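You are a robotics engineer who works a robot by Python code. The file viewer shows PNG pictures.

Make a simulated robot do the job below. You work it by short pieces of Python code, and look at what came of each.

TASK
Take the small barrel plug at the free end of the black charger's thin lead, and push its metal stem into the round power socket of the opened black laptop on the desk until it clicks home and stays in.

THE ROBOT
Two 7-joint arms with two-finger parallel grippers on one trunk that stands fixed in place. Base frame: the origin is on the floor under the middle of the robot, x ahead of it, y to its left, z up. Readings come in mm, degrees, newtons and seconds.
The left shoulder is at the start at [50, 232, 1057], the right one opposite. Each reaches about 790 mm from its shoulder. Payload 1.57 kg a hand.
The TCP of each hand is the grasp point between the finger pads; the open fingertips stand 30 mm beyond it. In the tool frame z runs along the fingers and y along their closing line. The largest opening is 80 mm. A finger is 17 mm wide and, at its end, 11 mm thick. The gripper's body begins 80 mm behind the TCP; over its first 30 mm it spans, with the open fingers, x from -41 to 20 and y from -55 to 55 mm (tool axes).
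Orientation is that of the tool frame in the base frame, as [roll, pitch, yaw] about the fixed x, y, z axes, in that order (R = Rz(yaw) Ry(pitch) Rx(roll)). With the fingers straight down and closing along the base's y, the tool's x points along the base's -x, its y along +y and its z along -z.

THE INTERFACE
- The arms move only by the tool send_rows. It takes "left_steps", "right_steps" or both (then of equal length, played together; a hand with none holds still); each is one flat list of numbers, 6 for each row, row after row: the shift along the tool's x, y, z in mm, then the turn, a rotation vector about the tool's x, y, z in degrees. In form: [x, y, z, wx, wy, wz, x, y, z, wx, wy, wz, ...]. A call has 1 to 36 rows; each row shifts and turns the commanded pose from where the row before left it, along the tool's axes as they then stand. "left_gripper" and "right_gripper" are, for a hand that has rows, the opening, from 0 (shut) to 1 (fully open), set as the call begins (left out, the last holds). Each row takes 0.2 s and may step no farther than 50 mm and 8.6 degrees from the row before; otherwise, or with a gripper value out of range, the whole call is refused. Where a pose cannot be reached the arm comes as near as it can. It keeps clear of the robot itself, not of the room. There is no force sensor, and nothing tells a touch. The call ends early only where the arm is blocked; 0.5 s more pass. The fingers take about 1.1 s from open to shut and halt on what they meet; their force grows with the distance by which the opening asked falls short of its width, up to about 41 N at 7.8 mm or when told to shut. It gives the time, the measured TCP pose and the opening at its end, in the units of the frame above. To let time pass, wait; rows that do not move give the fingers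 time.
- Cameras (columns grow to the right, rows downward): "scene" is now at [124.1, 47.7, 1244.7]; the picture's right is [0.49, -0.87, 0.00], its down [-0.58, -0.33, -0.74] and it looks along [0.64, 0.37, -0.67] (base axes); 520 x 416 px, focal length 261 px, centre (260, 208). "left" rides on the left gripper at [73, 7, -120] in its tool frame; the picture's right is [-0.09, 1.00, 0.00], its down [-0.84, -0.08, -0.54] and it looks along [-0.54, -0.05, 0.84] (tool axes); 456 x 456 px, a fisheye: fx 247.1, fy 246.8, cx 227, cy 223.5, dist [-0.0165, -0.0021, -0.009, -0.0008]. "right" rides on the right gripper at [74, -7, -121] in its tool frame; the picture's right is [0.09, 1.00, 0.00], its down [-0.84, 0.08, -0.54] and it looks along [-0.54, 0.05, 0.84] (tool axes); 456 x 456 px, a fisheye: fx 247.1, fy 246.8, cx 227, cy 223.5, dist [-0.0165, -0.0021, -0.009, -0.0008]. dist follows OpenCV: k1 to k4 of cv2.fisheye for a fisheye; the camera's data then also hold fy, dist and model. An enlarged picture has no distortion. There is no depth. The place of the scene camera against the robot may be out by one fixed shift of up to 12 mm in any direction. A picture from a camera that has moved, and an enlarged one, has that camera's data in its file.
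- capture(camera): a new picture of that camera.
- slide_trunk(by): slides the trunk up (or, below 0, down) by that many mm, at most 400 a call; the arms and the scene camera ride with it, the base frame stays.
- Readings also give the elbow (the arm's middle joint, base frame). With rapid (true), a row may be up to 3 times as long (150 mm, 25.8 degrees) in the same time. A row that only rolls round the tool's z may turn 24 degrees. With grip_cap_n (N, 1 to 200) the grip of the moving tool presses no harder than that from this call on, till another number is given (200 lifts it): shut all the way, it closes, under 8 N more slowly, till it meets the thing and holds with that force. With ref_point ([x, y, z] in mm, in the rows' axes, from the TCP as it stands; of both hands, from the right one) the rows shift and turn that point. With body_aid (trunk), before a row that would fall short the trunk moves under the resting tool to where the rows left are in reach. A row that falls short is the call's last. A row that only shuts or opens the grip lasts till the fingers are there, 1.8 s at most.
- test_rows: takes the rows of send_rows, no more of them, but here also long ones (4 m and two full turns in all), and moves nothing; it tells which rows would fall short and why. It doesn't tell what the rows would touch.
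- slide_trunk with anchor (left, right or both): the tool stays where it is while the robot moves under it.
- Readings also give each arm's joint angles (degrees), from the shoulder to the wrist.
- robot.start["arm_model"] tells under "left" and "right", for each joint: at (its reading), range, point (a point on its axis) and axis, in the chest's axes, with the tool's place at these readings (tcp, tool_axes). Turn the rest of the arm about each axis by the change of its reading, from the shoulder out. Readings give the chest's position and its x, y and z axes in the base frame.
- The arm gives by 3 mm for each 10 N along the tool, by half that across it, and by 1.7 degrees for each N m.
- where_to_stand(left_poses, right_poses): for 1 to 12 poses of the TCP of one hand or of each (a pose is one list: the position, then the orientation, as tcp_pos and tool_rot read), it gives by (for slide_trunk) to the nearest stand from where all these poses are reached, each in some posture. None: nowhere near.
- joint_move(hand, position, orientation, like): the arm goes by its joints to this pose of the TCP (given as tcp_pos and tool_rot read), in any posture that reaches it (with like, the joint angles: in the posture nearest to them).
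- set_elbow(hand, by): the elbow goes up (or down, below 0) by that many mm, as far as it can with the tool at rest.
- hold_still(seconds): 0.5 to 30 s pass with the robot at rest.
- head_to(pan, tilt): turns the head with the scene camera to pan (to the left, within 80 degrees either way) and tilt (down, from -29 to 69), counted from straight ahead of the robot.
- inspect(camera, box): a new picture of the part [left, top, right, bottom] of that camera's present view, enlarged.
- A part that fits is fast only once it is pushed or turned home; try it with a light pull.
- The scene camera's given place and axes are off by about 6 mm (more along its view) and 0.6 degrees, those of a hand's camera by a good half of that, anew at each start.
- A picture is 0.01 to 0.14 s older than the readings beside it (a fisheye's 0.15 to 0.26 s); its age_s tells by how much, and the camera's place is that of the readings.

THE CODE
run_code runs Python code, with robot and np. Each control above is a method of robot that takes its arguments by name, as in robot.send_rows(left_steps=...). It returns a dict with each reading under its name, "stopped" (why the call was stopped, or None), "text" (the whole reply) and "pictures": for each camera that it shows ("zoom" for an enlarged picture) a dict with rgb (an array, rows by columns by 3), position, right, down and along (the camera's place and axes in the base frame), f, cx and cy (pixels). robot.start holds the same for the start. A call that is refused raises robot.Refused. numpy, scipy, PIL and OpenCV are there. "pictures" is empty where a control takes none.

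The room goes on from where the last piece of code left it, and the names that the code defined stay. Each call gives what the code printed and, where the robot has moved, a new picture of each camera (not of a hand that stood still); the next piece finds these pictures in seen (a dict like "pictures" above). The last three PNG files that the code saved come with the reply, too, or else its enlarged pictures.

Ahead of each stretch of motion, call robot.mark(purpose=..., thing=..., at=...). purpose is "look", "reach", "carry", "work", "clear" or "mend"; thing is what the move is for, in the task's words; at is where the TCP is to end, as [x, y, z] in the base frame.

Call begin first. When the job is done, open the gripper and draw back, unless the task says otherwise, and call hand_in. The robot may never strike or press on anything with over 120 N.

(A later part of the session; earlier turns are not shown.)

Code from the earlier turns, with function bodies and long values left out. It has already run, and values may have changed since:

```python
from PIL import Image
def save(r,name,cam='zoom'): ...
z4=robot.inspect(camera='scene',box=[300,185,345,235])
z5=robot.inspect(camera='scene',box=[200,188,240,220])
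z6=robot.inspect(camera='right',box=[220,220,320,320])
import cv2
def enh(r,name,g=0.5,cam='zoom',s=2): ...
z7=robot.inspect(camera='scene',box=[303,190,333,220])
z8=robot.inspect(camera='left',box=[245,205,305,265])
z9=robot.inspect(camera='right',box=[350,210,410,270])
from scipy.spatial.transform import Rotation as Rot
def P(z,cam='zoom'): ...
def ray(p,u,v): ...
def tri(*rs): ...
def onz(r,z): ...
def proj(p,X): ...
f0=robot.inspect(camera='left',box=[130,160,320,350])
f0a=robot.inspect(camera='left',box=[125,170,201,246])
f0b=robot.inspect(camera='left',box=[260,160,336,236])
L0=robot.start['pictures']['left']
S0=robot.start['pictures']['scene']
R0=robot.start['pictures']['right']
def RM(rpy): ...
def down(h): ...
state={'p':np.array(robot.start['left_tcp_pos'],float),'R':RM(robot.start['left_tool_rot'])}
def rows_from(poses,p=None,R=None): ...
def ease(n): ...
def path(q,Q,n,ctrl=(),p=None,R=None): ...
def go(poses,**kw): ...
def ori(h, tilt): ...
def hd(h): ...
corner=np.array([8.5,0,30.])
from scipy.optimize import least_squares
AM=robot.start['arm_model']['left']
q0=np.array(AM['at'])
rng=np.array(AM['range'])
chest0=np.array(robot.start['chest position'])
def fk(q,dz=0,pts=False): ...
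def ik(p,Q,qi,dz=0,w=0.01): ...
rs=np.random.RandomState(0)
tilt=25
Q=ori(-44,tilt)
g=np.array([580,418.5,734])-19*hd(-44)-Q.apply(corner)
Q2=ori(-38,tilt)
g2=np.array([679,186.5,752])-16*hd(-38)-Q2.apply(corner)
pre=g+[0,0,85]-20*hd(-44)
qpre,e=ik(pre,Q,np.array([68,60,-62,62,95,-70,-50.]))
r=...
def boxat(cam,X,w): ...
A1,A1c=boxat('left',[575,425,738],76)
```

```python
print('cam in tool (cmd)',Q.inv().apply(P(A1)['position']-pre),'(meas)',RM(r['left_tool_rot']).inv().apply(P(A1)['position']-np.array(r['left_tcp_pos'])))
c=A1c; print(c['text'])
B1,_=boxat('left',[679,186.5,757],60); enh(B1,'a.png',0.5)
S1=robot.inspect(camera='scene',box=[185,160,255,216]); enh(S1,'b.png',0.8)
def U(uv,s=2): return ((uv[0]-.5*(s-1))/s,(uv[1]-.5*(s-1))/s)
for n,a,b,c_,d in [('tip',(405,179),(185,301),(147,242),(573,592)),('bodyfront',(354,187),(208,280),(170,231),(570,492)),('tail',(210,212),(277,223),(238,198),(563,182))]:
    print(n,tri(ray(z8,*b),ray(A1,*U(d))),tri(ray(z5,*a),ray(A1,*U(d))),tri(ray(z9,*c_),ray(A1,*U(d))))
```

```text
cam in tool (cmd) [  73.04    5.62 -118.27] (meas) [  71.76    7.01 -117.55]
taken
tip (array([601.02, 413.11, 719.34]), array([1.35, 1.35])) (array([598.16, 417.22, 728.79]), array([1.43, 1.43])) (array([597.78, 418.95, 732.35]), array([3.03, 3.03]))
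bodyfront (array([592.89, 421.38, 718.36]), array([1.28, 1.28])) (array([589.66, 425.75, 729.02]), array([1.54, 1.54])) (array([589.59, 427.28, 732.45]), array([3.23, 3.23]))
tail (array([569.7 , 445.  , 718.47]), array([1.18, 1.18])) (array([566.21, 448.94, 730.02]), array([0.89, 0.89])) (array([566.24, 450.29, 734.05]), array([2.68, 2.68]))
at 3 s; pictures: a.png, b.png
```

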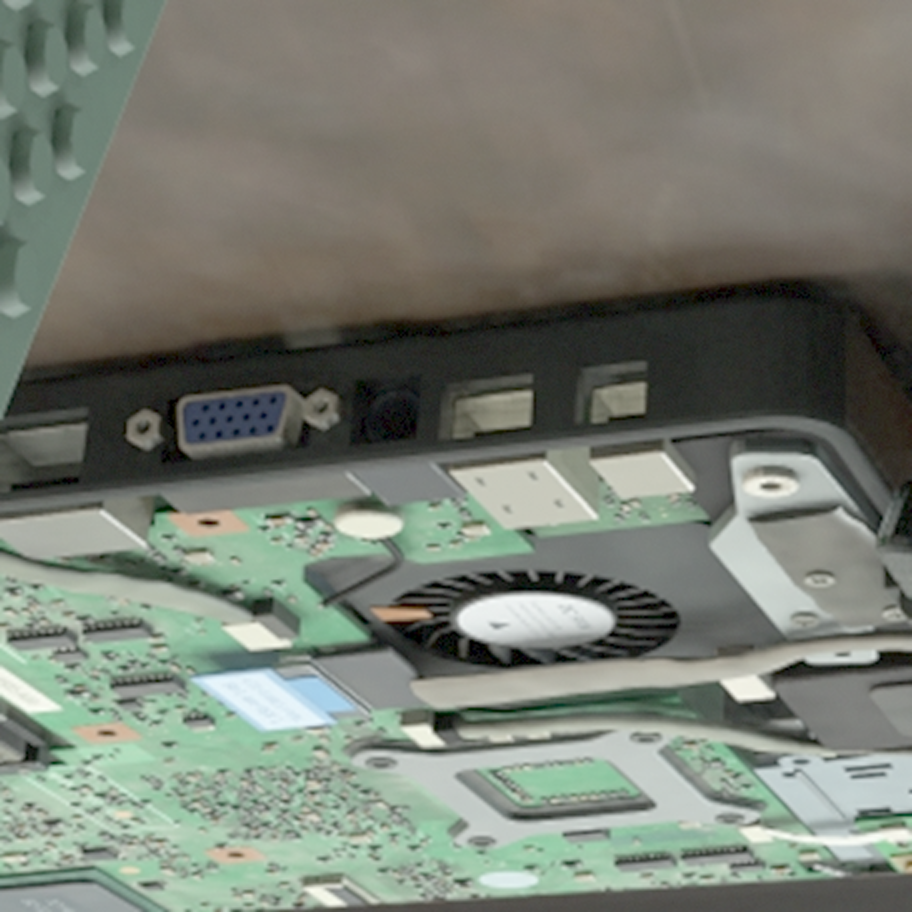

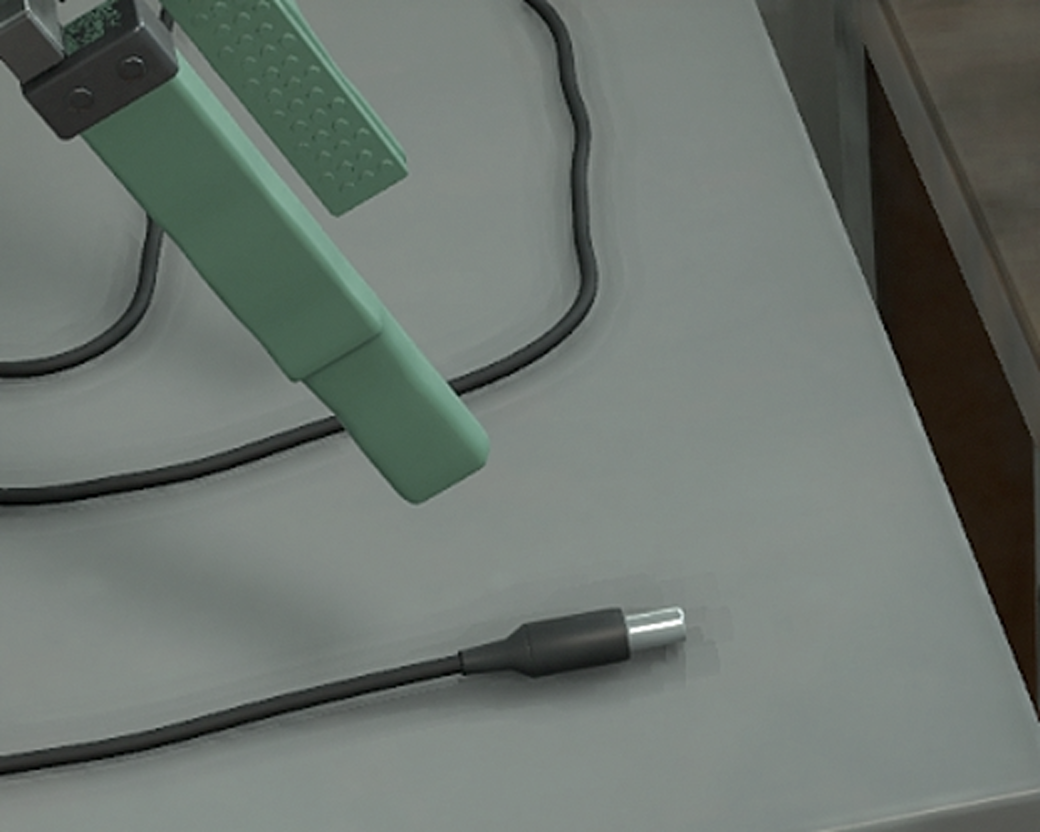

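```python
def camR(p): 
    p=P(p); return Rot.from_matrix(np.array([p['right'],p['down'],p['along']]).T)
M_R=Rot.concatenate([RM(robot.start['left_tool_rot']).inv()*camR(L0),RM(r['left_tool_rot']).inv()*camR(A1)]); print(M_R.as_rotvec(degrees=True)); M_R=M_R.mean()
M_t=np.array([73,7,-120.])
def nrm(z,uv,s=1):
    o,d=ray(z,*U(uv,s)); return camR(z).inv().apply(d)
views={}   # name -> (p,R) prior of left tool
def addview(name,r,z,cmd=None):
    Rs=[RM(r['left_tool_rot']),camR(z)*M_R.inv()]+([cmd[1]] if cmd else [])
    R=Rot.concatenate(Rs).mean()
    ps=[np.array(r['left_tcp_pos']),P(z)['position']-R.apply(M_t)]+([cmd[0]] if cmd else [])
    views[name]=(np.mean(ps,0),R); print(name,np.array(ps))
addview('L0',robot.start,L0); addview('L1',r,A1,(pre,Q))
obs=[] # (camera view, point, dir, sigma_rad)
def ob(view,z,s,sig,**pts):
    for k,uv in pts.items(): obs.append((view,k,nrm(z,uv,s),sig/s/P(z)['f']))
ob('S',z5,1,2,tip=(405,179),bf=(354,187),tail=(210,212))
ob('L0',z8,1,1.5,tip=(187,299),bf=(206,281),tail=(277,223))
ob('R',z9,1,1.5,tip=(147,242),bf=(170,231),tail=(238,198))
ob('L1',A1,2,4,tip=(573,592),bf=(570,494),tail=(563,182))
ob('S',z4,1,1.5,hole2=(393,304),fan=(398,116))
ob('S',z7,2,4,screw=(327,39),coin=(668,377),hole1=(777,529),post1=(443,472),post2=(577,623))
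ob('R',z6,1,1,screw=(328,285),coin=(258,239),hole1=(234,216),hole2=(172,168),fan=(191,281))
ob('L1',B1,2,2.5,screw=(770,483),coin=(368,523),hole1=(208,523),hole2=(105,733),fan=(535,621),post1=(323,409),post2=(143,429))
ob('L0',f0,2,1.5,coin=(245,553),hole1=(213,537),hole2=(136,503),screw=(328,583))
fobs=[] # (view, toolview, side, xsign, opening, dir, sigma)
def fob(view,tv,z,s,sig,side,xs,op,uv): fobs.append((view,tv,side,xs,op,nrm(z,uv,s),sig/s/P(z)['f']))
fob('L0','L0',f0a,2,4,-1,1,80,(530,228)); fob('L0','L0',f0a,2,5,-1,-1,80,(585,447)); fob('L0','L0',f0b,2,4,1,1,80,(249,254)); fob('L0','L0',f0b,2,6,1,-1,80,(237,478))
fob('S','L1',S1,2,2,1,1,80,(338,217)); fob('S','L1',S1,2,2,1,-1,80,(408,173))
flat=[('tip','bf'),('bf','tail')]
def BA(verbose=True):
    vn=list(views); pn=sorted({o[1] for o in obs})
    def unpack(x):
        d={'M':x[0:6],'S':x[6:12],'R':x[12:18],'fg':x[18:20]}
        i=20
        for v in vn: d[v]=x[i:i+6]; i+=6
        pts={k:x[i+3*j:i+3*j+3] for j,k in enumerate(pn)}
        tools={v:(views[v][0]+d[v][:3],Rot.from_rotvec(d[v][3:],degrees=True)*views[v][1]) for v in vn}
        Mt=M_t+d['M'][:3]; MR=M_R*Rot.from_rotvec(d['M'][3:],degrees=True)
        cams={v:(tools[v][0]+tools[v][1].apply(Mt),(tools[v][1]*MR).as_matrix()) for v in vn}
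        for k,p in (('S',S0),('R',R0)): cams[k]=(p['position']+d[k][:3],(camR(p)*Rot.from_rotvec(d[k][3:],degrees=True)).as_matrix())
        return d,pts,tools,cams,(Mt,MR)
    def res(x):
        d,pts,tools,cams,_=unpack(x); o=[]
        def rr(v,X,dd,s):
            c=cams[v][1].T@(X-cams[v][0]); c/=np.linalg.norm(c); return (c-dd)/s
        for v,k,dd,s in obs: o.append(rr(v,pts[k],dd,s))
        for v,tv,side,xs,op,dd,s in fobs:
            X=tools[tv][0]+tools[tv][1].apply([xs*(8.5+d['fg'][0]),side*(op/2+d['fg'][1]),30]); o.append(rr(v,X,dd,s))
        o+=[d['M'][:3]/3,d['M'][3:]/.35,d['S'][:3]/7,d['S'][3:]/.6,d['R'][:3]/3,d['R'][3:]/.35,d['fg']/np.array([.7,1.])]
        for v in vn: o+=[d[v][:3]/.6,d[v][3:]/.1]
        o.append(np.array([(pts[a][2]-pts[b][2])/.7 for a,b in flat]))
        o+=extra(d,pts,tools,cams)
        return np.concatenate(o)
    x0=np.zeros(20+6*len(vn)+3*len(pn)); cams=unpack(x0)[3]
    for j,k in enumerate(pn):
        x0[20+6*len(vn)+3*j:][:3]=tri(*[(cams[v][0],cams[v][1]@dd) for v,kk,dd,s in obs if kk==k])[0]
    s=least_squares(res,x0,loss='soft_l1',f_scale=2)
    d,pts,tools,cams,M=unpack(s.x); C=np.sqrt(np.diag(np.linalg.inv(s.jac.T@s.jac)))
    if verbose:
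        print('cost',s.cost,'n',len(s.fun)); 
        for k in d: print(k,d[k])
        print('sd M',C[:6])
        for j,k in enumerate(pn): print(k,pts[k],C[20+6*len(vn)+3*j:][:3])
        print('big',[(o[0],o[1],round(float(np.linalg.norm(s.fun[3*i:3*i+3])),1)) for i,o in enumerate(obs+fobs) if np.linalg.norm(s.fun[3*i:3*i+3])>1.8])
    return d,pts,tools,cams,M
def extra(d,pts,tools,cams): return []
d,pts,tools,cams,M=BA()
```

```text
[[-24.79 -27.14  92.44]
 [-24.71 -27.33  92.45]]
L0 [[ 285.9   334.7  1083.7 ]
 [ 285.28  332.63 1083.68]]
L1 [[546.5  449.2  849.9 ]
 [547.97 447.6  848.22]
 [548.37 449.05 849.78]]
cost 316.8098043289957 n 157
M [ 2.35  1.22 -8.47 -0.17  0.12 -0.3 ]
S [ 0.73 -4.94  2.93 -0.29 -0.24  0.19]
R [ 0.12 -0.51 -2.93  0.28 -0.27 -0.19]
fg [-0.42  0.82]
L0 [ 0.03  0.11 -0.07  0.01  0.    0.05]
L1 [-0.04 -0.06  0.16 -0.01 -0.02 -0.05]
sd M [0.71 0.54 1.66 0.17 0.15 0.16]
bf [592.05 425.34 725.57] [0.87 0.82 1.02]
coin [680.41 159.74 767.58] [1.25 1.21 1.48]
fan [726.31 128.9  762.47] [1.47 1.39 1.66]
hole1 [665.95 143.15 765.87] [1.26 1.24 1.52]
hole2 [645.91 104.04 756.58] [1.53 1.39 1.88]
post1 [663.13 176.05 761.16] [1.19 1.2  1.43]
post2 [648.42 156.79 761.25] [1.21 1.24 1.47]
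screw [710.36 207.96 770.37] [1.24 1.13 1.4 ]
tail [568.36 449.36 725.65] [0.83 0.85 1.02]
tip [600.35 417.2  725.55] [0.89 0.83 1.06]
big [('S', 'hole2', 2.2), ('R', 'screw', 2.4), ('R', 'coin', 1.8), ('R', 'hole2', 4.3), ('L1', 'hole2', 101.5), ('L0', 'hole2', 7.1)]
at 3 s; pictures: none, as the robot has not moved
```

```python
obs=[o for o in obs if not(o[0]=='L1' and o[1]=='hole2')]
d,pts,tools,cams,M=BA()
v=pts['tip']-pts['tail']; print(np.degrees(np.arctan2(v[1],v[0])),np.linalg.norm(v),np.linalg.norm(pts['tip']-pts['bf']))
v=pts['post1']-pts['post2']; print(np.degrees(np.arctan2(v[1],v[0]))-90,np.linalg.norm(v))
```

```text
cost 16.525047436943023 n 154
M [ 1.82  0.92 -7.03 -0.2   0.2  -0.34]
S [-0.03 -4.71 -0.29 -0.07 -0.21  0.13]
R [-0.26  1.26 -4.47  0.21 -0.32 -0.07]
fg [-0.46  0.48]
L0 [-0.02 -0.    0.07  0.   -0.01 -0.01]
L1 [ 0.03 -0.02  0.08 -0.01  0.01  0.02]
sd M [0.69 0.54 1.61 0.17 0.15 0.16]
bf [592.08 425.3  725.88] [0.86 0.82 1.01]
coin [681.06 160.57 767.13] [1.24 1.21 1.47]
fan [727.06 129.84 762.03] [1.48 1.4  1.65]
hole1 [666.64 144.   765.37] [1.24 1.24 1.5 ]
hole2 [634.38 103.13 765.78] [2.05 1.29 2.28]
post1 [663.89 176.8  760.75] [1.19 1.19 1.42]
post2 [649.25 157.56 760.8 ] [1.2  1.23 1.46]
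screw [710.88 208.71 769.99] [1.24 1.12 1.39]
tail [568.41 449.17 726.01] [0.83 0.84 1.01]
tip [600.38 417.21 725.83] [0.89 0.82 1.05]
big [('R', 'fan', 2.5)]
-44.98568808318204 45.20780624335209 11.587383604341925
-37.261464079717605 24.17886183915275
at 3 s; pictures: none, as the robot has not moved
```

```python
def wray(view,z,uv,s=1): return cams[view][0],cams[view][1]@nrm(z,uv,s)
zp=pts['bf'][2]
be=onz(wray('L1',A1,(566,322),2),zp); print('body len',np.linalg.norm(be-pts['bf']))
print('body dia',np.linalg.norm(onz(wray('L1',A1,(507,400),2),zp)-onz(wray('L1',A1,(628,400),2),zp)),'stem',np.linalg.norm(onz(wray('L1',A1,(536,560),2),zp)-onz(wray('L1',A1,(607,560),2),zp)))
Q=ori(-45,25)
g=pts['bf']-19*hd(-45)+[0,0,-4.6]-Q.apply(corner); print(g)
mid=g+[0,0,20]-3*hd(-45)
robot.mark(purpose='reach',thing='barrel plug',at=[float(x) for x in g])
r=go(path(mid,Q,6),left_gripper=0.35)
A2,A2c=boxat('left',pts['bf']+[0,0,8]-10*hd(-45),76); enh(A2,'a.png',0.7)
S2=robot.inspect(camera='scene',box=[200,180,250,220]); enh(S2,'b.png',0.8)
addview('L2',r,A2,(state['p'],state['R']))
```

```text
body len 19.54597554056611
body dia 11.545159666252163 stem 7.226994951611512
[575.13 442.25 752.06]
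stopped None cmd [573.01 444.37 772.06] meas [573.0, 443.8, 771.3] [179.9, 25.1, 134.8] open 27.7 rot err [-0.01 -0.13 -0.16] chest [-0.2, 0.3, 1052.4]
L2 [[573.   443.8  771.3 ]
 [571.98 442.49 771.21]
 [573.01 444.37 772.06]]
at 5 s; pictures: scene, left, a.png, b.png
```

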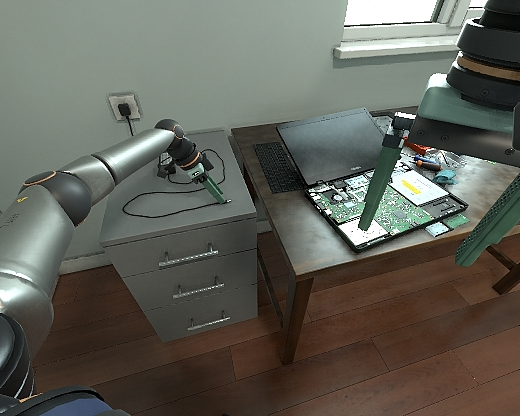

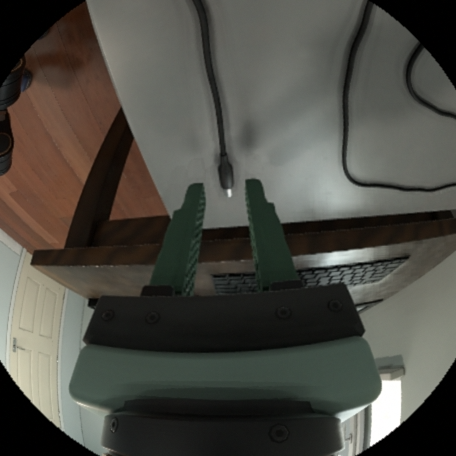

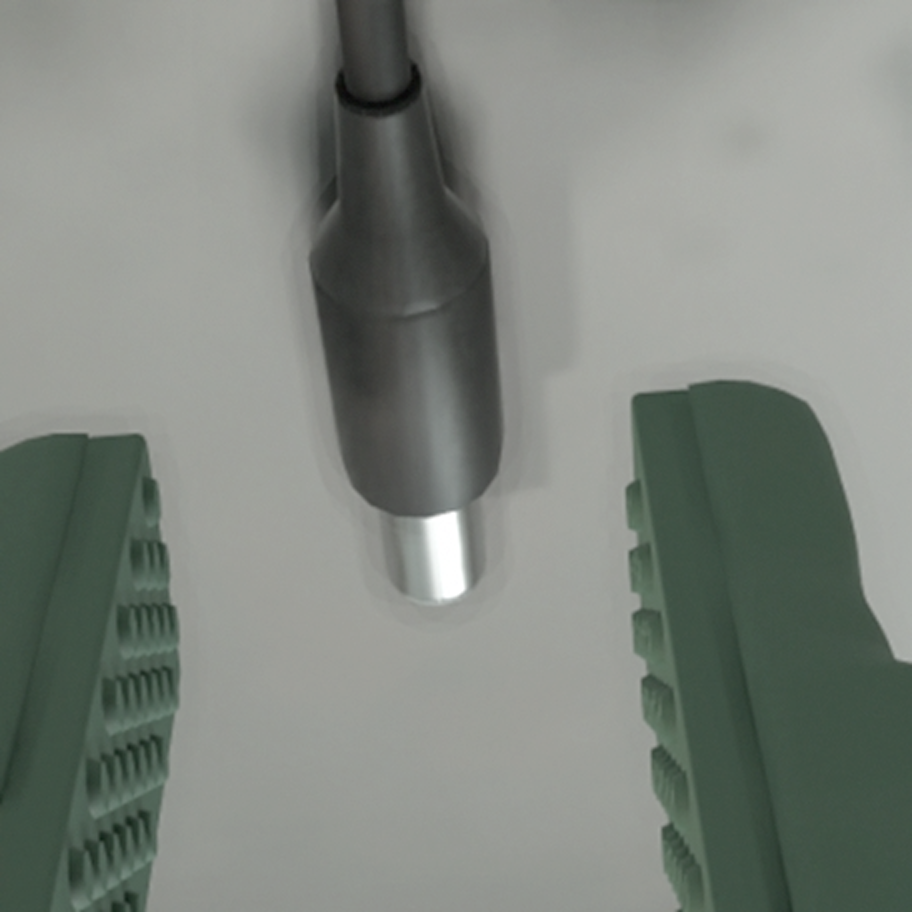

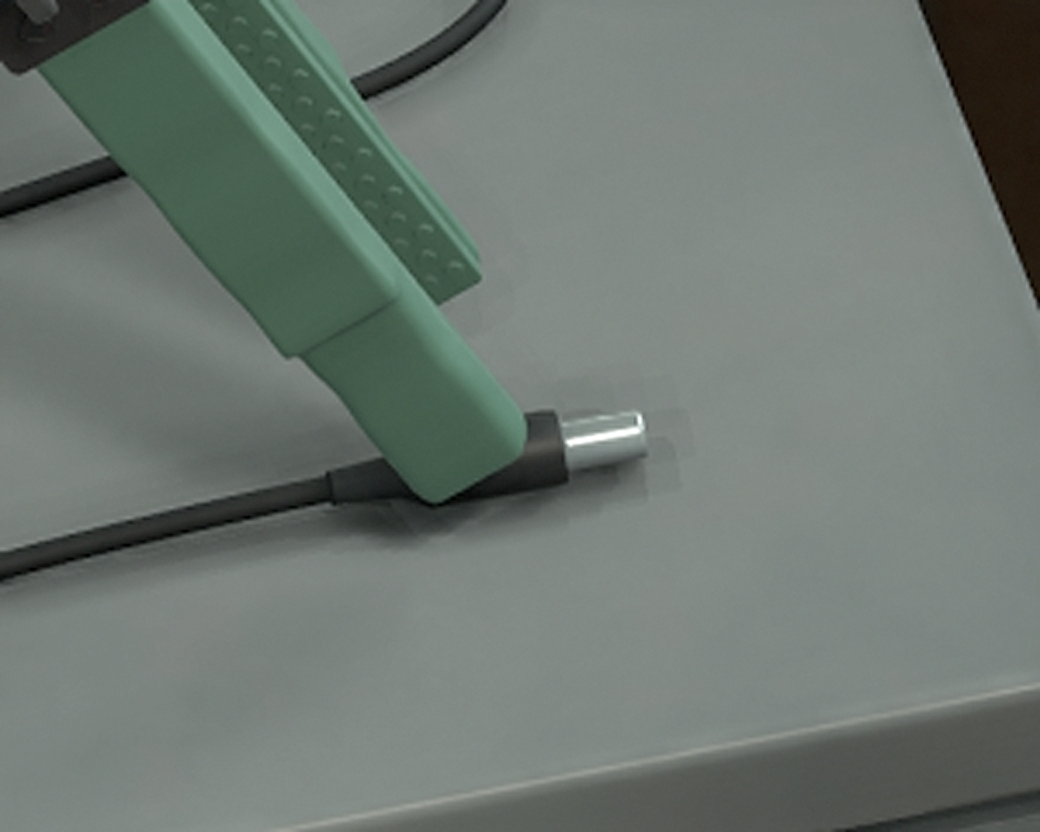

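```python
for z in (S0,S1,S2): print(P(z)['position'],P(z)['along'],P(z)['right'])
sviews={'S':S0,'S2':P(S2)}
def BA(verbose=True):
    vn=list(views); pn=sorted({o[1] for o in obs}); sn=list(sviews)
    n0=20+6*len(vn)+3*len(sn)
    def unpack(x):
        d={'M':x[0:6],'SS':x[6:12],'R':x[12:18],'fg':x[18:20]}
        i=20
        for v in vn: d[v]=x[i:i+6]; i+=6
        for v in sn: d[v]=x[i:i+3]; i+=3
        pts={k:x[i+3*j:i+3*j+3] for j,k in enumerate(pn)}
        tools={v:(views[v][0]+d[v][:3],Rot.from_rotvec(d[v][3:],degrees=True)*views[v][1]) for v in vn}
        Mt=M_t+d['M'][:3]; MR=M_R*Rot.from_rotvec(d['M'][3:],degrees=True)
        cams={v:(tools[v][0]+tools[v][1].apply(Mt),(tools[v][1]*MR).as_matrix()) for v in vn}
        cams['R']=(R0['position']+d['R'][:3],(camR(R0)*Rot.from_rotvec(d['R'][3:],degrees=True)).as_matrix())
        RS=(camR(S0)*Rot.from_rotvec(d['SS'][3:],degrees=True)).as_matrix()
        for k in sn: cams[k]=(sviews[k]['position']+d['SS'][:3]+d[k],RS)
        return d,pts,tools,cams,(Mt,MR)
    def res(x):
        d,pts,tools,cams,_=unpack(x); o=[]
        def rr(v,X,dd,s):
            c=cams[v][1].T@(X-cams[v][0]); c/=np.linalg.norm(c); return (c-dd)/s
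        for v,k,dd,s in obs: o.append(rr(v,pts[k],dd,s))
        for v,tv,side,xs,op,dd,s in fobs:
            X=tools[tv][0]+tools[tv][1].apply([xs*(8.5+d['fg'][0]),side*(op/2+d['fg'][1]),30]); o.append(rr(v,X,dd,s))
        o+=[d['M'][:3]/4,d['M'][3:]/.35,d['SS'][:3]/7,d['SS'][3:]/.6,d['R'][:3]/3,d['R'][3:]/.35,d['fg']/np.array([.7,1.])]
        for v in vn: o+=[d[v][:3]/.6,d[v][3:]/.1]
        for v in sn: o+=[d[v]/.8]
        o.append(np.array([(pts[a][2]-pts[b][2])/.7 for a,b in flat]))
        o+=extra(d,pts,tools,cams)
        return np.concatenate(o)
    x0=np.zeros(n0+3*len(pn)); cams=unpack(x0)[3]
    for j,k in enumerate(pn):
        x0[n0+3*j:][:3]=tri(*[(cams[v][0],cams[v][1]@dd) for v,kk,dd,s in obs if kk==k])[0]
    s=least_squares(res,x0,loss='soft_l1',f_scale=2)
    d,pts,tools,cams,M=unpack(s.x); C=np.sqrt(np.diag(np.linalg.inv(s.jac.T@s.jac)))
    if verbose:
        print('cost',s.cost,'n',len(s.fun)); 
        for k in d: print(k,d[k])
        print('sd M',C[:6])
        for j,k in enumerate(pn): print(k,pts[k],C[n0+3*j:][:3])
        print('big',[(o[0],o[1],round(float(np.linalg.norm(s.fun[3*i:3*i+3])),1)) for i,o in enumerate(obs+fobs) if np.linalg.norm(s.fun[3*i:3*i+3])>1.8])
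    return d,pts,tools,cams,M
ob('L2',A2,2,5,tip=(434,574),bf=(424,455),tail=(378,84))
ob('S2',S2,2,3,tip=(645,434),bf=(564,446),tail=(331,488))
fob('L2','L2',A2,2,3,-1,1,27.7,(144,435)); fob('L2','L2',A2,2,3,1,1,27.7,(633,396))
fob('S2','L2',S2,2,3,1,-1,27.7,(482,279))
d,pts,tools,cams,M=BA()
v=pts['tip']-pts['tail']; print(np.degrees(np.arctan2(v[1],v[0])),np.linalg.norm(v),np.linalg.norm(pts['tip']-pts['bf']))
T=tools['L2']; cw=T[0]+T[1].apply(corner); dd=pts['bf']-cw
print('bf from corner: along',dd@hd(-45),'lat',dd@hd(45),'z',dd[2], 'tool',T[0],T[1].as_euler('xyz',degrees=True))
zp=pts['bf'][2]
print('body dia',np.linalg.norm(onz(wray('L2',A2,(322,350),2),zp)-onz(wray('L2',A2,(496,335),2),zp)),'stem',np.linalg.norm(onz(wray('L2',A2,(384,545),2),zp)-onz(wray('L2',A2,(481,537),2),zp)))
```

```text
[ 124.1   47.7 1244.7] [ 0.64  0.37 -0.67] [ 0.49 -0.87  0.  ]
[ 124.2   47.6 1245.8] [ 0.64  0.36 -0.67] [ 0.49 -0.87  0.  ]
[ 124.2   47.7 1241.1] [ 0.64  0.36 -0.67] [ 0.49 -0.87  0.  ]
cost 17.89537426705904 n 193
M [ 2.28  1.04 -8.1  -0.19  0.16 -0.32]
SS [-0.31 -5.    0.94 -0.12 -0.17  0.14]
R [-0.5   0.73 -3.9   0.21 -0.35 -0.07]
fg [-0.44  0.79]
L0 [-0.06 -0.03  0.06 -0.   -0.01 -0.01]
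L1 [ 0.29 -0.22  0.05 -0.02 -0.01  0.02]
L2 [-0.2   0.26  0.01  0.01  0.01  0.  ]
S [-0.08  0.05  0.08]
S2 [ 0.08 -0.11 -0.07]
sd M [0.53 0.46 1.01 0.15 0.13 0.15]
bf [592.5  425.24 725.51] [0.6  0.56 0.65]
coin [681.12 159.81 767.44] [1.09 1.02 1.19]
fan [727.17 129.03 762.36] [1.3  1.2  1.35]
hole1 [666.65 143.23 765.7 ] [1.09 1.05 1.23]
hole2 [634.35 102.33 766.15] [1.96 1.1  2.1 ]
post1 [663.94 176.06 761.03] [1.03 1.01 1.15]
post2 [649.24 156.8  761.11] [1.05 1.05 1.19]
screw [711.08 208.01 770.25] [1.07 0.94 1.11]
tail [568.65 449.1  725.69] [0.57 0.55 0.64]
tip [600.74 416.75 725.72] [0.61 0.57 0.67]
big [('L0', 'tip', 2.0), ('R', 'fan', 2.5)]
-45.23033672236038 45.56957065868507 11.83313329379847
bf from corner: along 22.308709254288814 lat 1.005859287394262 z -15.248471922693625 tool [572.46 443.82 771.54] [179.94  25.05 134.89]
body dia 11.486081899556421 stem 6.997188165094121
at 5 s; pictures: none, as the robot has not moved
```

```python
z7b=robot.inspect(camera='scene',box=[308,197,326,213]); 
a=P(z7b)['rgb'].astype(np.float32); a=((a/90).clip(0,1)**0.6*255).astype(np.uint8); Image.fromarray(cv2.resize(a,None,fx=2,fy=2,interpolation=cv2.INTER_CUBIC)).save('a.png')
a=P(B1)['rgb'][165:245,130:280].astype(np.float32); a=((a/60).clip(0,1)**0.7*255).astype(np.uint8); Image.fromarray(cv2.resize(a,None,fx=7,fy=7,interpolation=cv2.INTER_CUBIC)).save('b.png')
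n=hd(-37.4); t=hd(52.6)
for nm,a,b in [('sock up rear',(395,357),(417,438)),('sock low rear',(388,415),(419,378)),('usb up rear',(318,266),(533,428)),('usb low rear',(311,317),(535,373)),('p1 up rear',(241,181),(647,417)),('p1 low rear',(235,230),(648,362))]:
    X,e=tri(wray('S',z7,a,2),wray('L1',B1,b,2)); v=X-pts['post1']; print(nm,X,e,'n',v@n,'t',v@t,'z',v[2])
```

```text
sock up rear [672.5  185.1  765.79] [0.15 0.15] n 1.3114879065782206 t 12.381286866961105 z 4.762514991018065
sock low rear [672.48 184.8  757.8 ] [0.11 0.11] n 1.4791254889429621 t 12.129601877284266 z -3.2268264902254487
usb up rear [681.88 197.   765.97] [0.25 0.25] n 1.5386924971439464 t 27.527223284019893 z 4.940436826694736
usb low rear [681.95 196.9  758.74] [0.02 0.02] n 1.6548009386434765 t 27.494904980129842 z -2.2877669257085245
p1 up rear [690.75 208.9  766.11] [0.4 0.4] n 1.3505714212556352 t 42.36619296140058 z 5.084354951261162
p1 low rear [690.87 208.82 758.98] [0.04 0.04] n 1.504453822596081 t 42.377952424419085 z -2.0466455195956996
at 5 s; pictures: a.png, b.png
```

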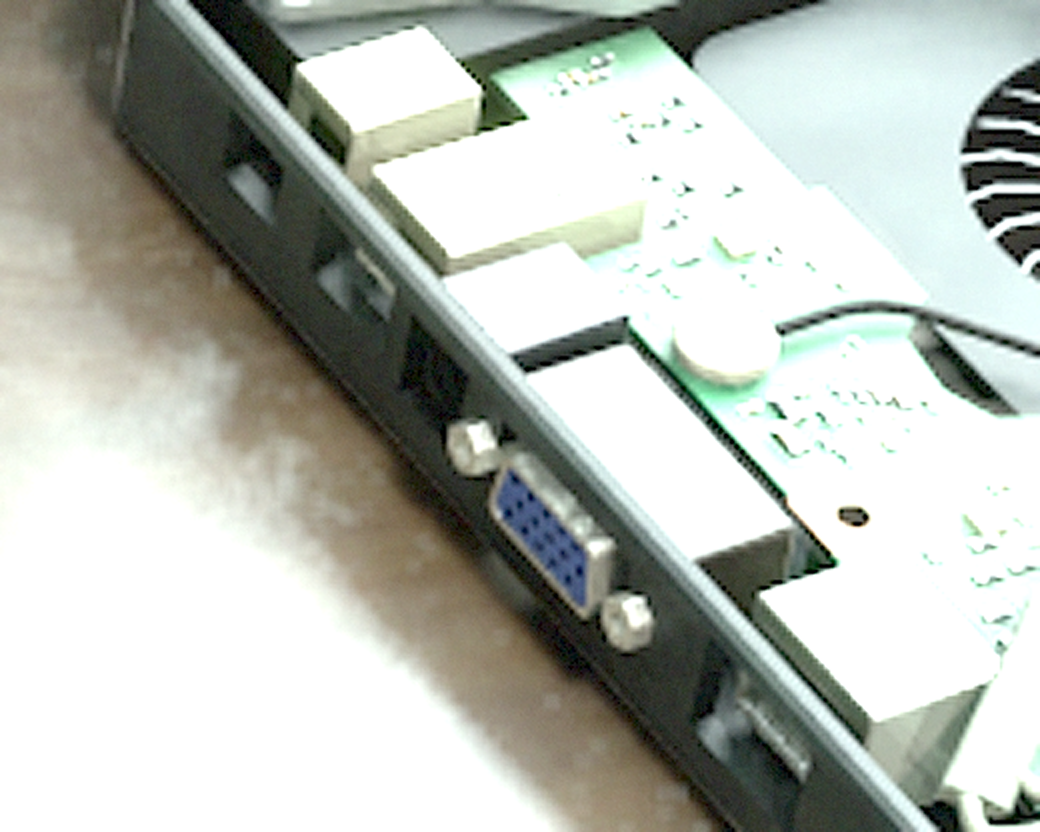

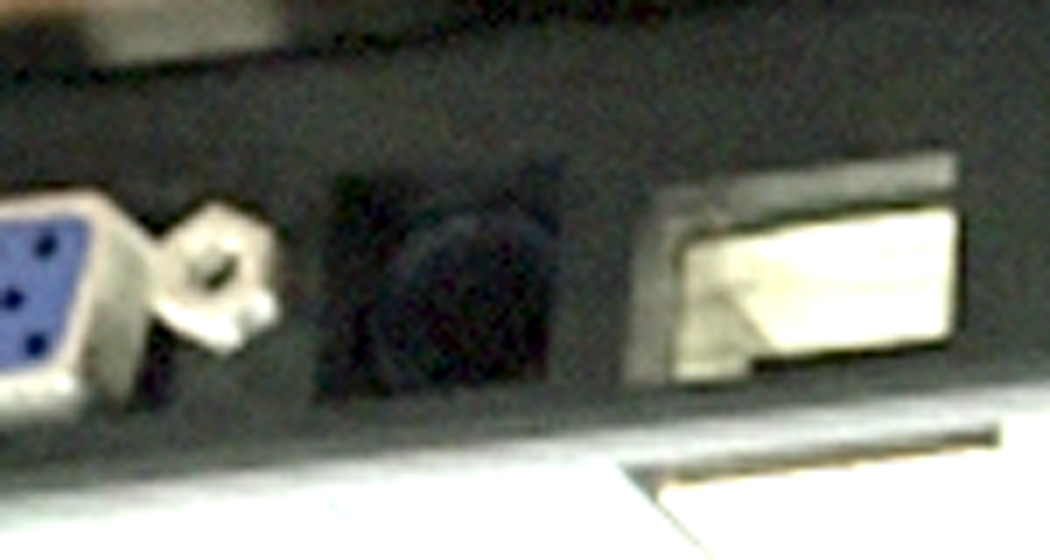

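```python
off=np.array(state['p'])-tools['L2'][0]; print('cmd-true',off)
Q=ori(-45.1,21)
g=pts['bf']-19.5*hd(-45.2)+[0,0,-4.75]-Q.apply(corner)+off; print(g)
pp=path(g,Q,5)
print(robot.test_rows(left_steps=rows_from(pp))['text'])
robot.mark(purpose='reach',thing='barrel plug',at=[float(x) for x in g])
r=go(pp,left_gripper=0.28)
A3,A3c=boxat('left',pts['bf']+[0,0,3]-10*hd(-45),76); enh(A3,'a.png',0.7)
S3=robot.inspect(camera='scene',box=[200,180,250,220]); enh(S3,'b.png',0.8)
addview('L3',r,A3,(state['p'],state['R']))
```

```text
cmd-true [0.55 0.55 0.52]
[577.32 441.62 752.34]
every row is in reach
stopped None cmd [577.32 441.62 752.34] meas [578.7, 441.6, 751.4] [-180.0, 21.3, 134.8] open 22.5 rot err [-0.21 -0.21 -0.1 ] chest [-0.2, 0.3, 1052.4]
L3 [[578.7  441.6  751.4 ]
 [575.9  440.47 751.34]
 [577.32 441.62 752.34]]
at 6 s; pictures: scene, left, a.png, b.png
```

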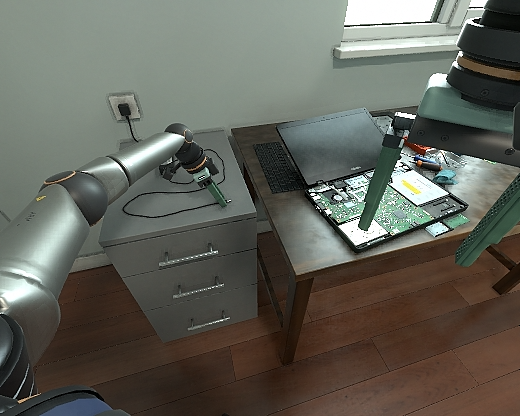

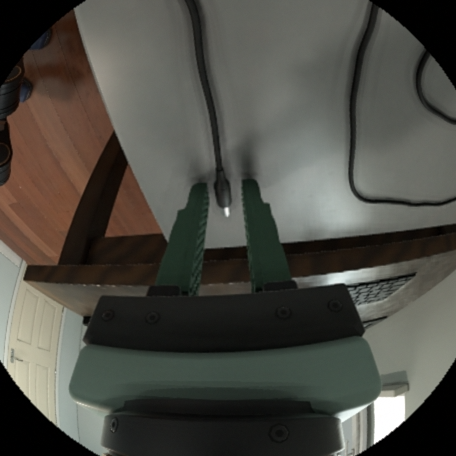

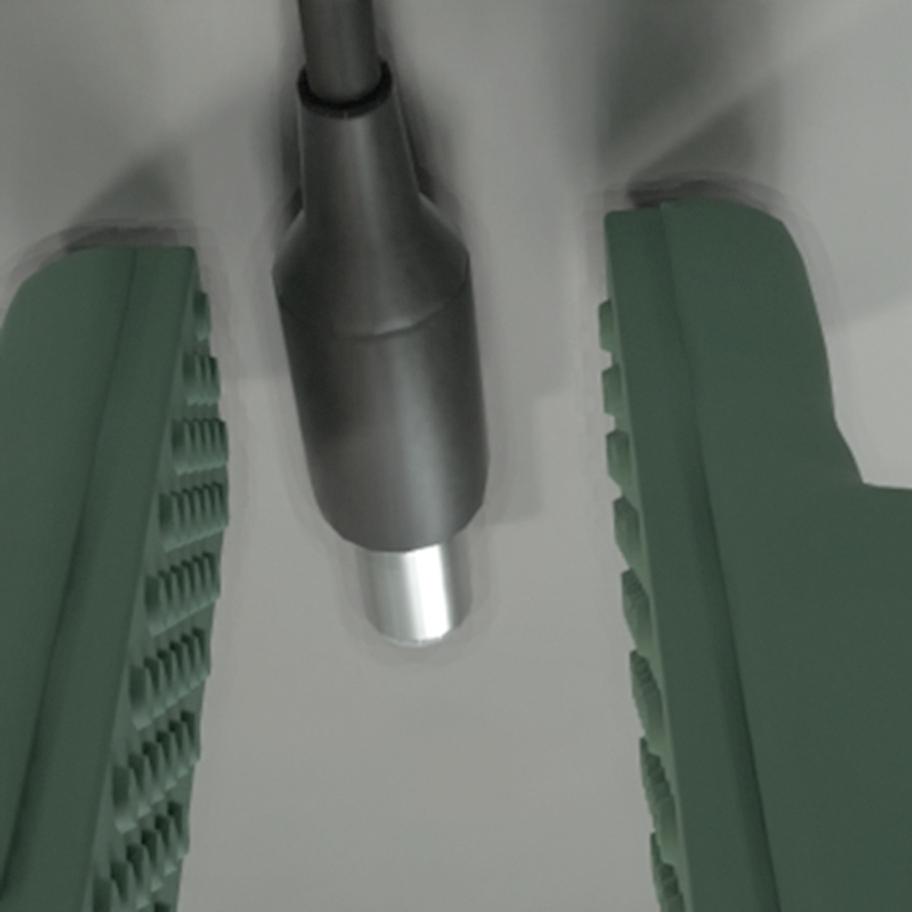

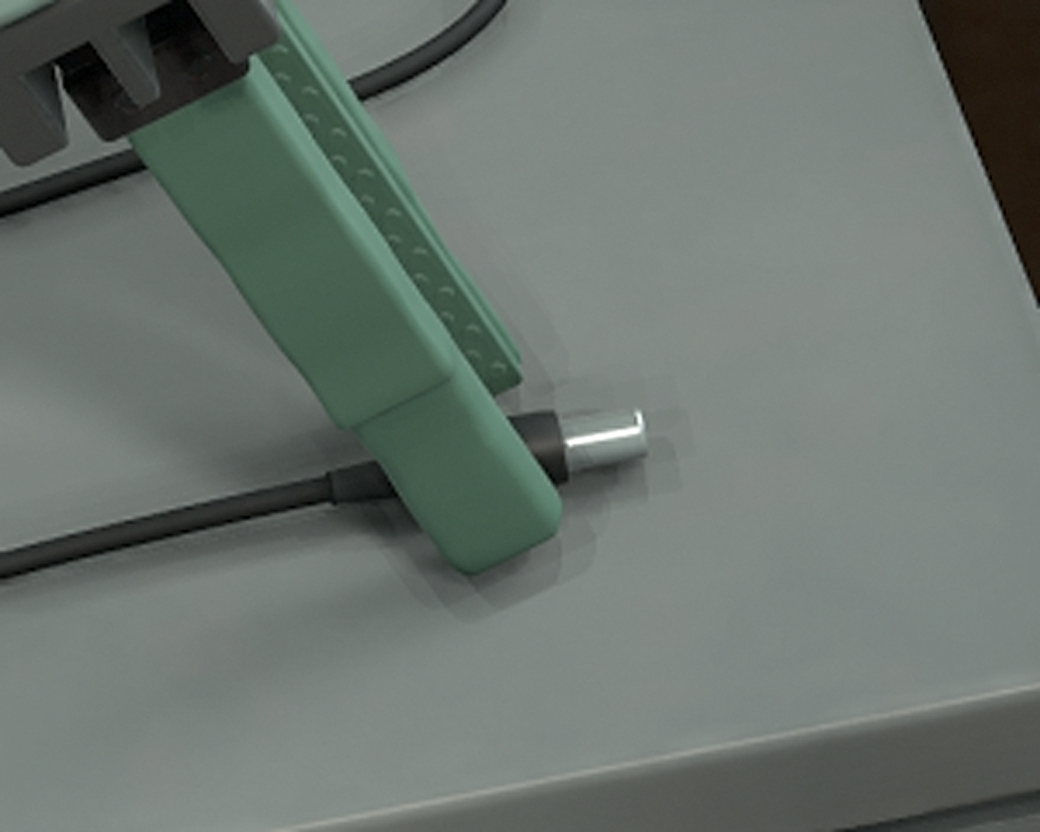

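```python
ob('L3',A3,2,5,tip=(419,610),bf=(401,482),tail=(345,84))
fob('L3','L3',A3,2,3,-1,1,22.5,(194,249)); fob('L3','L3',A3,2,3,1,1,22.5,(607,213))
fob('S2','L3',S3,2,3,1,-1,22.5,(522,381))
d,pts,tools,cams,M=BA()
T=tools['L3']; cw=T[0]+T[1].apply(corner); dd=pts['bf']-cw
print('bf from corner: along',dd@hd(-45),'lat',dd@hd(45),'z',dd[2], 'tool',T[0],T[1].as_euler('xyz',degrees=True))
```

```text
cost 20.97959886958703 n 217
M [ 2.31  1.15 -8.64 -0.13  0.12 -0.32]
SS [-0.34 -5.02  2.02 -0.22 -0.17  0.19]
R [-0.8   0.37 -3.71  0.25 -0.36 -0.06]
fg [-0.43  0.92]
L0 [-0.1  -0.03  0.05 -0.    0.   -0.02]
L1 [ 0.1  -0.42 -0.1  -0.04 -0.    0.02]
L2 [-0.48  0.09 -0.27  0.01  0.01  0.  ]
L3 [ 0.53  0.37  0.45  0.   -0.01  0.  ]
S [-0.06  0.07  0.12]
S2 [ 0.06 -0.14 -0.09]
sd M [0.5  0.43 0.91 0.14 0.13 0.14]
bf [592.12 425.07 725.12] [0.5  0.47 0.54]
coin [680.72 159.37 767.19] [1.04 0.95 1.12]
fan [726.79 128.56 762.04] [1.25 1.13 1.27]
hole1 [666.23 142.78 765.47] [1.04 0.98 1.16]
hole2 [633.94 101.88 765.95] [1.94 1.04 2.06]
post1 [663.53 175.64 760.79] [0.99 0.95 1.08]
post2 [648.8  156.37 760.89] [1.   1.   1.12]
screw [710.75 207.59 769.95] [1.02 0.88 1.04]
tail [568.31 448.93 725.38] [0.48 0.45 0.54]
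tip [600.48 416.53 725.45] [0.52 0.48 0.56]
big [('L0', 'tip', 2.1), ('R', 'fan', 2.5)]
bf from corner: along 18.855257527647645 lat -1.5922859419006865 z 4.018881672826296 tool [577.83 441.6  752.14] [179.96  21.22 134.84]
at 6 s; pictures: none, as the robot has not moved
```

```python
r=go([(state['p'],state['R'])],left_gripper=0.0)
A4,A4c=boxat('left',pts['bf']+[0,0,3]-10*hd(-45),76); enh(A4,'a.png',0.7)
S4=robot.inspect(camera='scene',box=[200,180,250,220]); enh(S4,'b.png',0.8)
```

```text
stopped None cmd [577.32 441.62 752.34] meas [578.7, 441.6, 751.4] [-180.0, 21.3, 134.8] open 9.3 rot err [-0.21 -0.21 -0.1 ] chest [-0.2, 0.3, 1052.4]
at 7 s; pictures: scene, left, a.png, b.png
```

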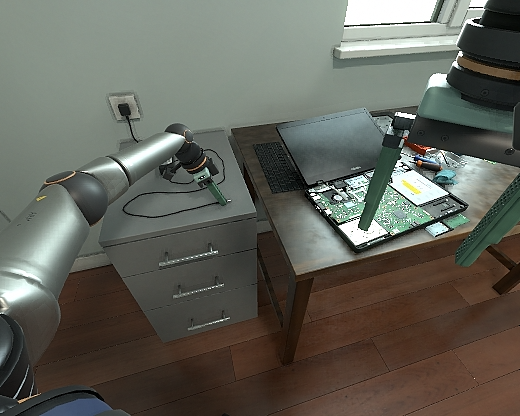

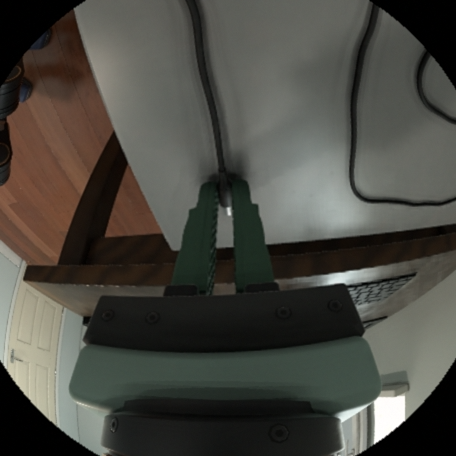

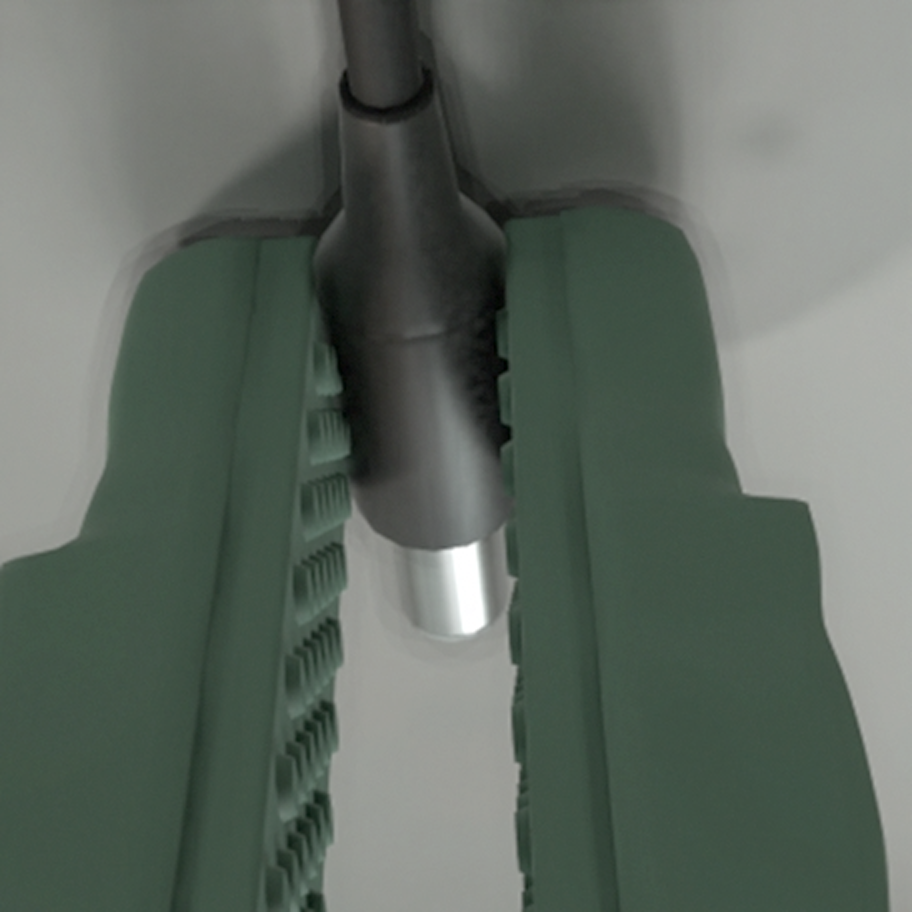

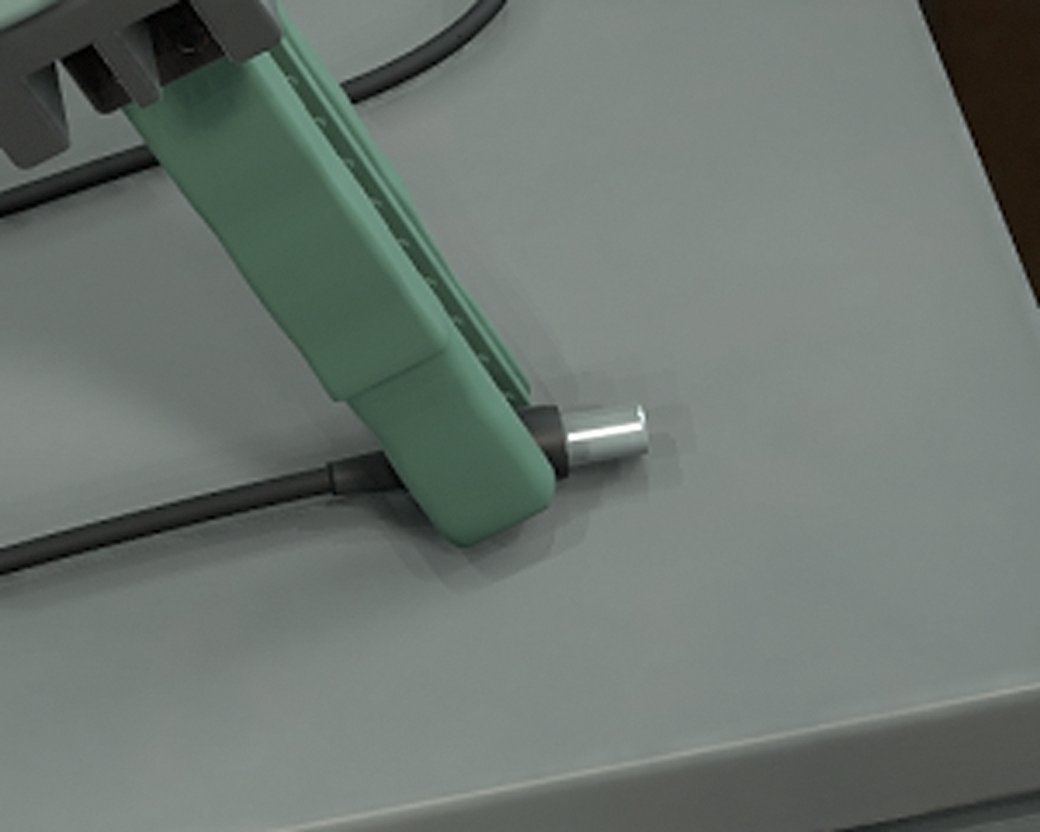

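```python
T=tools['L3']
tipw,e=tri(wray('L3',A4,(454,603),2),wray('S2',S4,(646,429),2)); print(tipw,e)
tailw,e=tri(wray('L3',A4,(386,89),2),wray('S2',S4,(332,480),2)); print(tailw,e)
tip_t=T[1].inv().apply(tipw-T[0]); tail_t=T[1].inv().apply(tailw-T[0]); ax_t=(tip_t-tail_t)/np.linalg.norm(tip_t-tail_t); print(tip_t,tail_t,ax_t,T[1].apply(ax_t))
def topmap(z):
    xs=np.arange(1000,250,-1.);ys=np.arange(900,0,-1.)
    X,Y=np.meshgrid(xs,ys,indexing='ij'); W=np.stack([X,Y,np.full_like(X,z)],-1)-cams['S'][0]; C=W@cams['S'][1]
    u=S0['cx']+S0['f']*C[...,0]/C[...,2]; v=S0['cy']+S0['f']*C[...,1]/C[...,2]
    im=cv2.remap(S0['rgb'].astype(np.uint8),u.astype(np.float32),v.astype(np.float32),cv2.INTER_CUBIC)
    for x in range(300,1000,100): cv2.line(im,(0,1000-x),(12,1000-x),(255,255,0)); cv2.putText(im,str(x),(14,1004-x),0,.4,(255,255,0))
    for y in range(100,900,100): cv2.line(im,(900-y,0),(900-y,12),(255,255,0)); cv2.putText(im,str(y),(888-y,24),0,.4,(255,255,0))
    return im
im=topmap(721); im2=topmap(746)
Image.fromarray(im).save('a.png'); Image.fromarray(im2).save('b.png')
print('laptop bottom edge', tri(wray('S',z7,(143,192),2),wray('L1',B1,(800,283),2)))
```

```text
[601.94 417.21 724.76] [0.12 0.12]
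[569.55 449.73 725.64] [0.06 0.06]
[-22.06  -0.14  37.93] [20.42 -0.16 20.5 ] [-0.93  0.    0.38] [ 0.71 -0.71 -0.02]
laptop bottom edge (array([703.24, 222.66, 749.13]), array([0.42, 0.42]))
at 7 s; pictures: a.png, b.png
```

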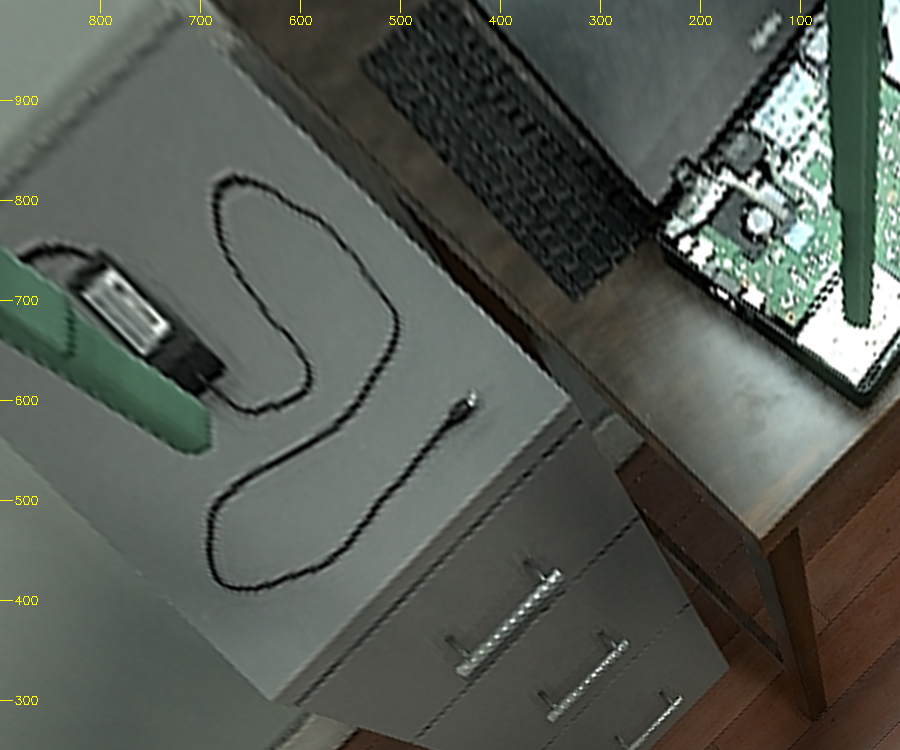

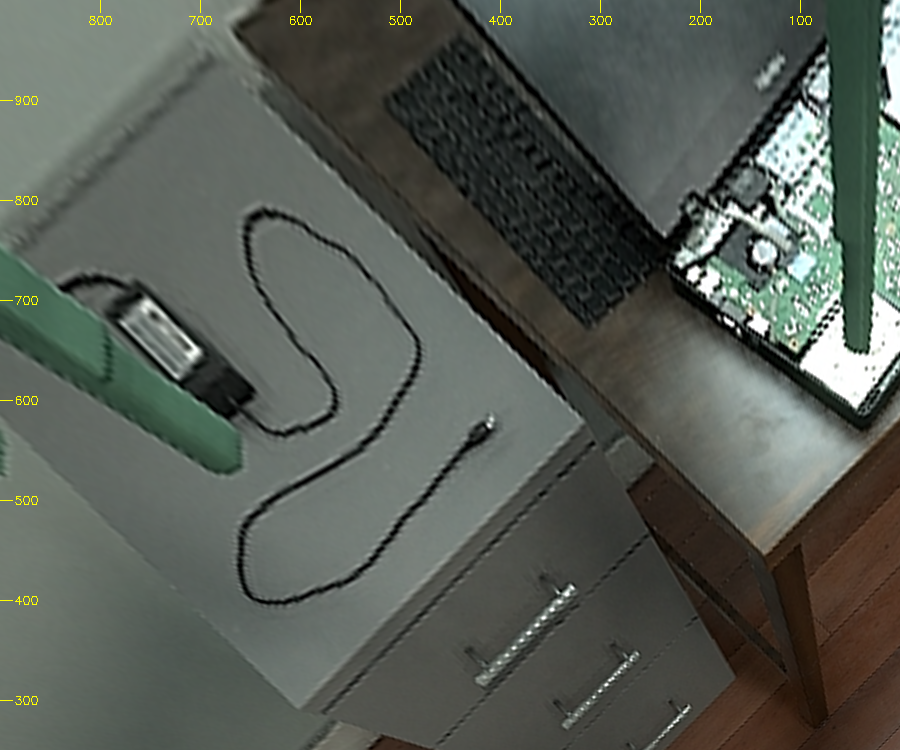

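```python
H=-37.4; n=hd(H); t=hd(H+90)
sock=pts['post1']+8.05*t+1.4*n+[0,0,0.77]; print(sock)
Q2=ori(H,21.5)
tgt=sock-35*n+[0,0,1]-Q2.apply(tip_t)+np.array([0,0,0.3]); print(tgt)
p0=state['p']
pp=path(tgt,Q2,18,ctrl=[p0+[5,-3,95],p0+[100,-110,85],tgt-30*n+[0,20,35]])
for q,R_ in pp: print((q+R_.apply(tip_t)).round(0),end=' ')
tr=robot.test_rows(left_steps=rows_from(pp))['text']; print(tr)
if 'every row' in tr:
    robot.mark(purpose='carry',thing='barrel plug',at=[float(x) for x in tgt])
    r=go(pp)
    print(r['left_joint angles'])
    A5,A5c=boxat('left',sock-25*n,100); enh(A5,'a.png',0.55)
    B5,_=boxat('left',sock,60); enh(B5,'b.png',0.45)
    S5,_=boxat('scene',sock-25*n,50); enh(S5,'c.png',0.55)
    addview('L5',r,A5,(state['p'],state['R']))
```

```text
[669.53 181.18 761.56]
[614.46 223.46 790.07]
[602. 417. 727.] [602. 417. 733.] [604. 415. 743.] [608. 411. 756.] [614. 403. 770.] [623. 391. 782.] [632. 373. 792.] [640. 353. 798.] [646. 330. 801.] [648. 306. 801.] [648. 283. 798.] [645. 262. 793.] [641. 244. 787.] [638. 228. 781.] [638. 217. 774.] [639. 208. 768.] [641. 204. 764.] [642. 202. 763.] every row is in reach
stopped None cmd [614.46 223.46 790.07] meas [614.8, 224.3, 789.7] [-179.9, 21.4, 142.5] open 9.3 rot err [-0.01  0.14 -0.14] chest [0.5, -0.1, 1057.9]
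[73.2, 35.3, -73.6, 65.0, 78.9, -68.9, -10.5]
L5 [[614.8  224.3  789.7 ]
 [612.52 223.6  789.64]
 [614.46 223.46 790.07]]
at 11 s; pictures: scene, left, a.png, b.png, c.png
```

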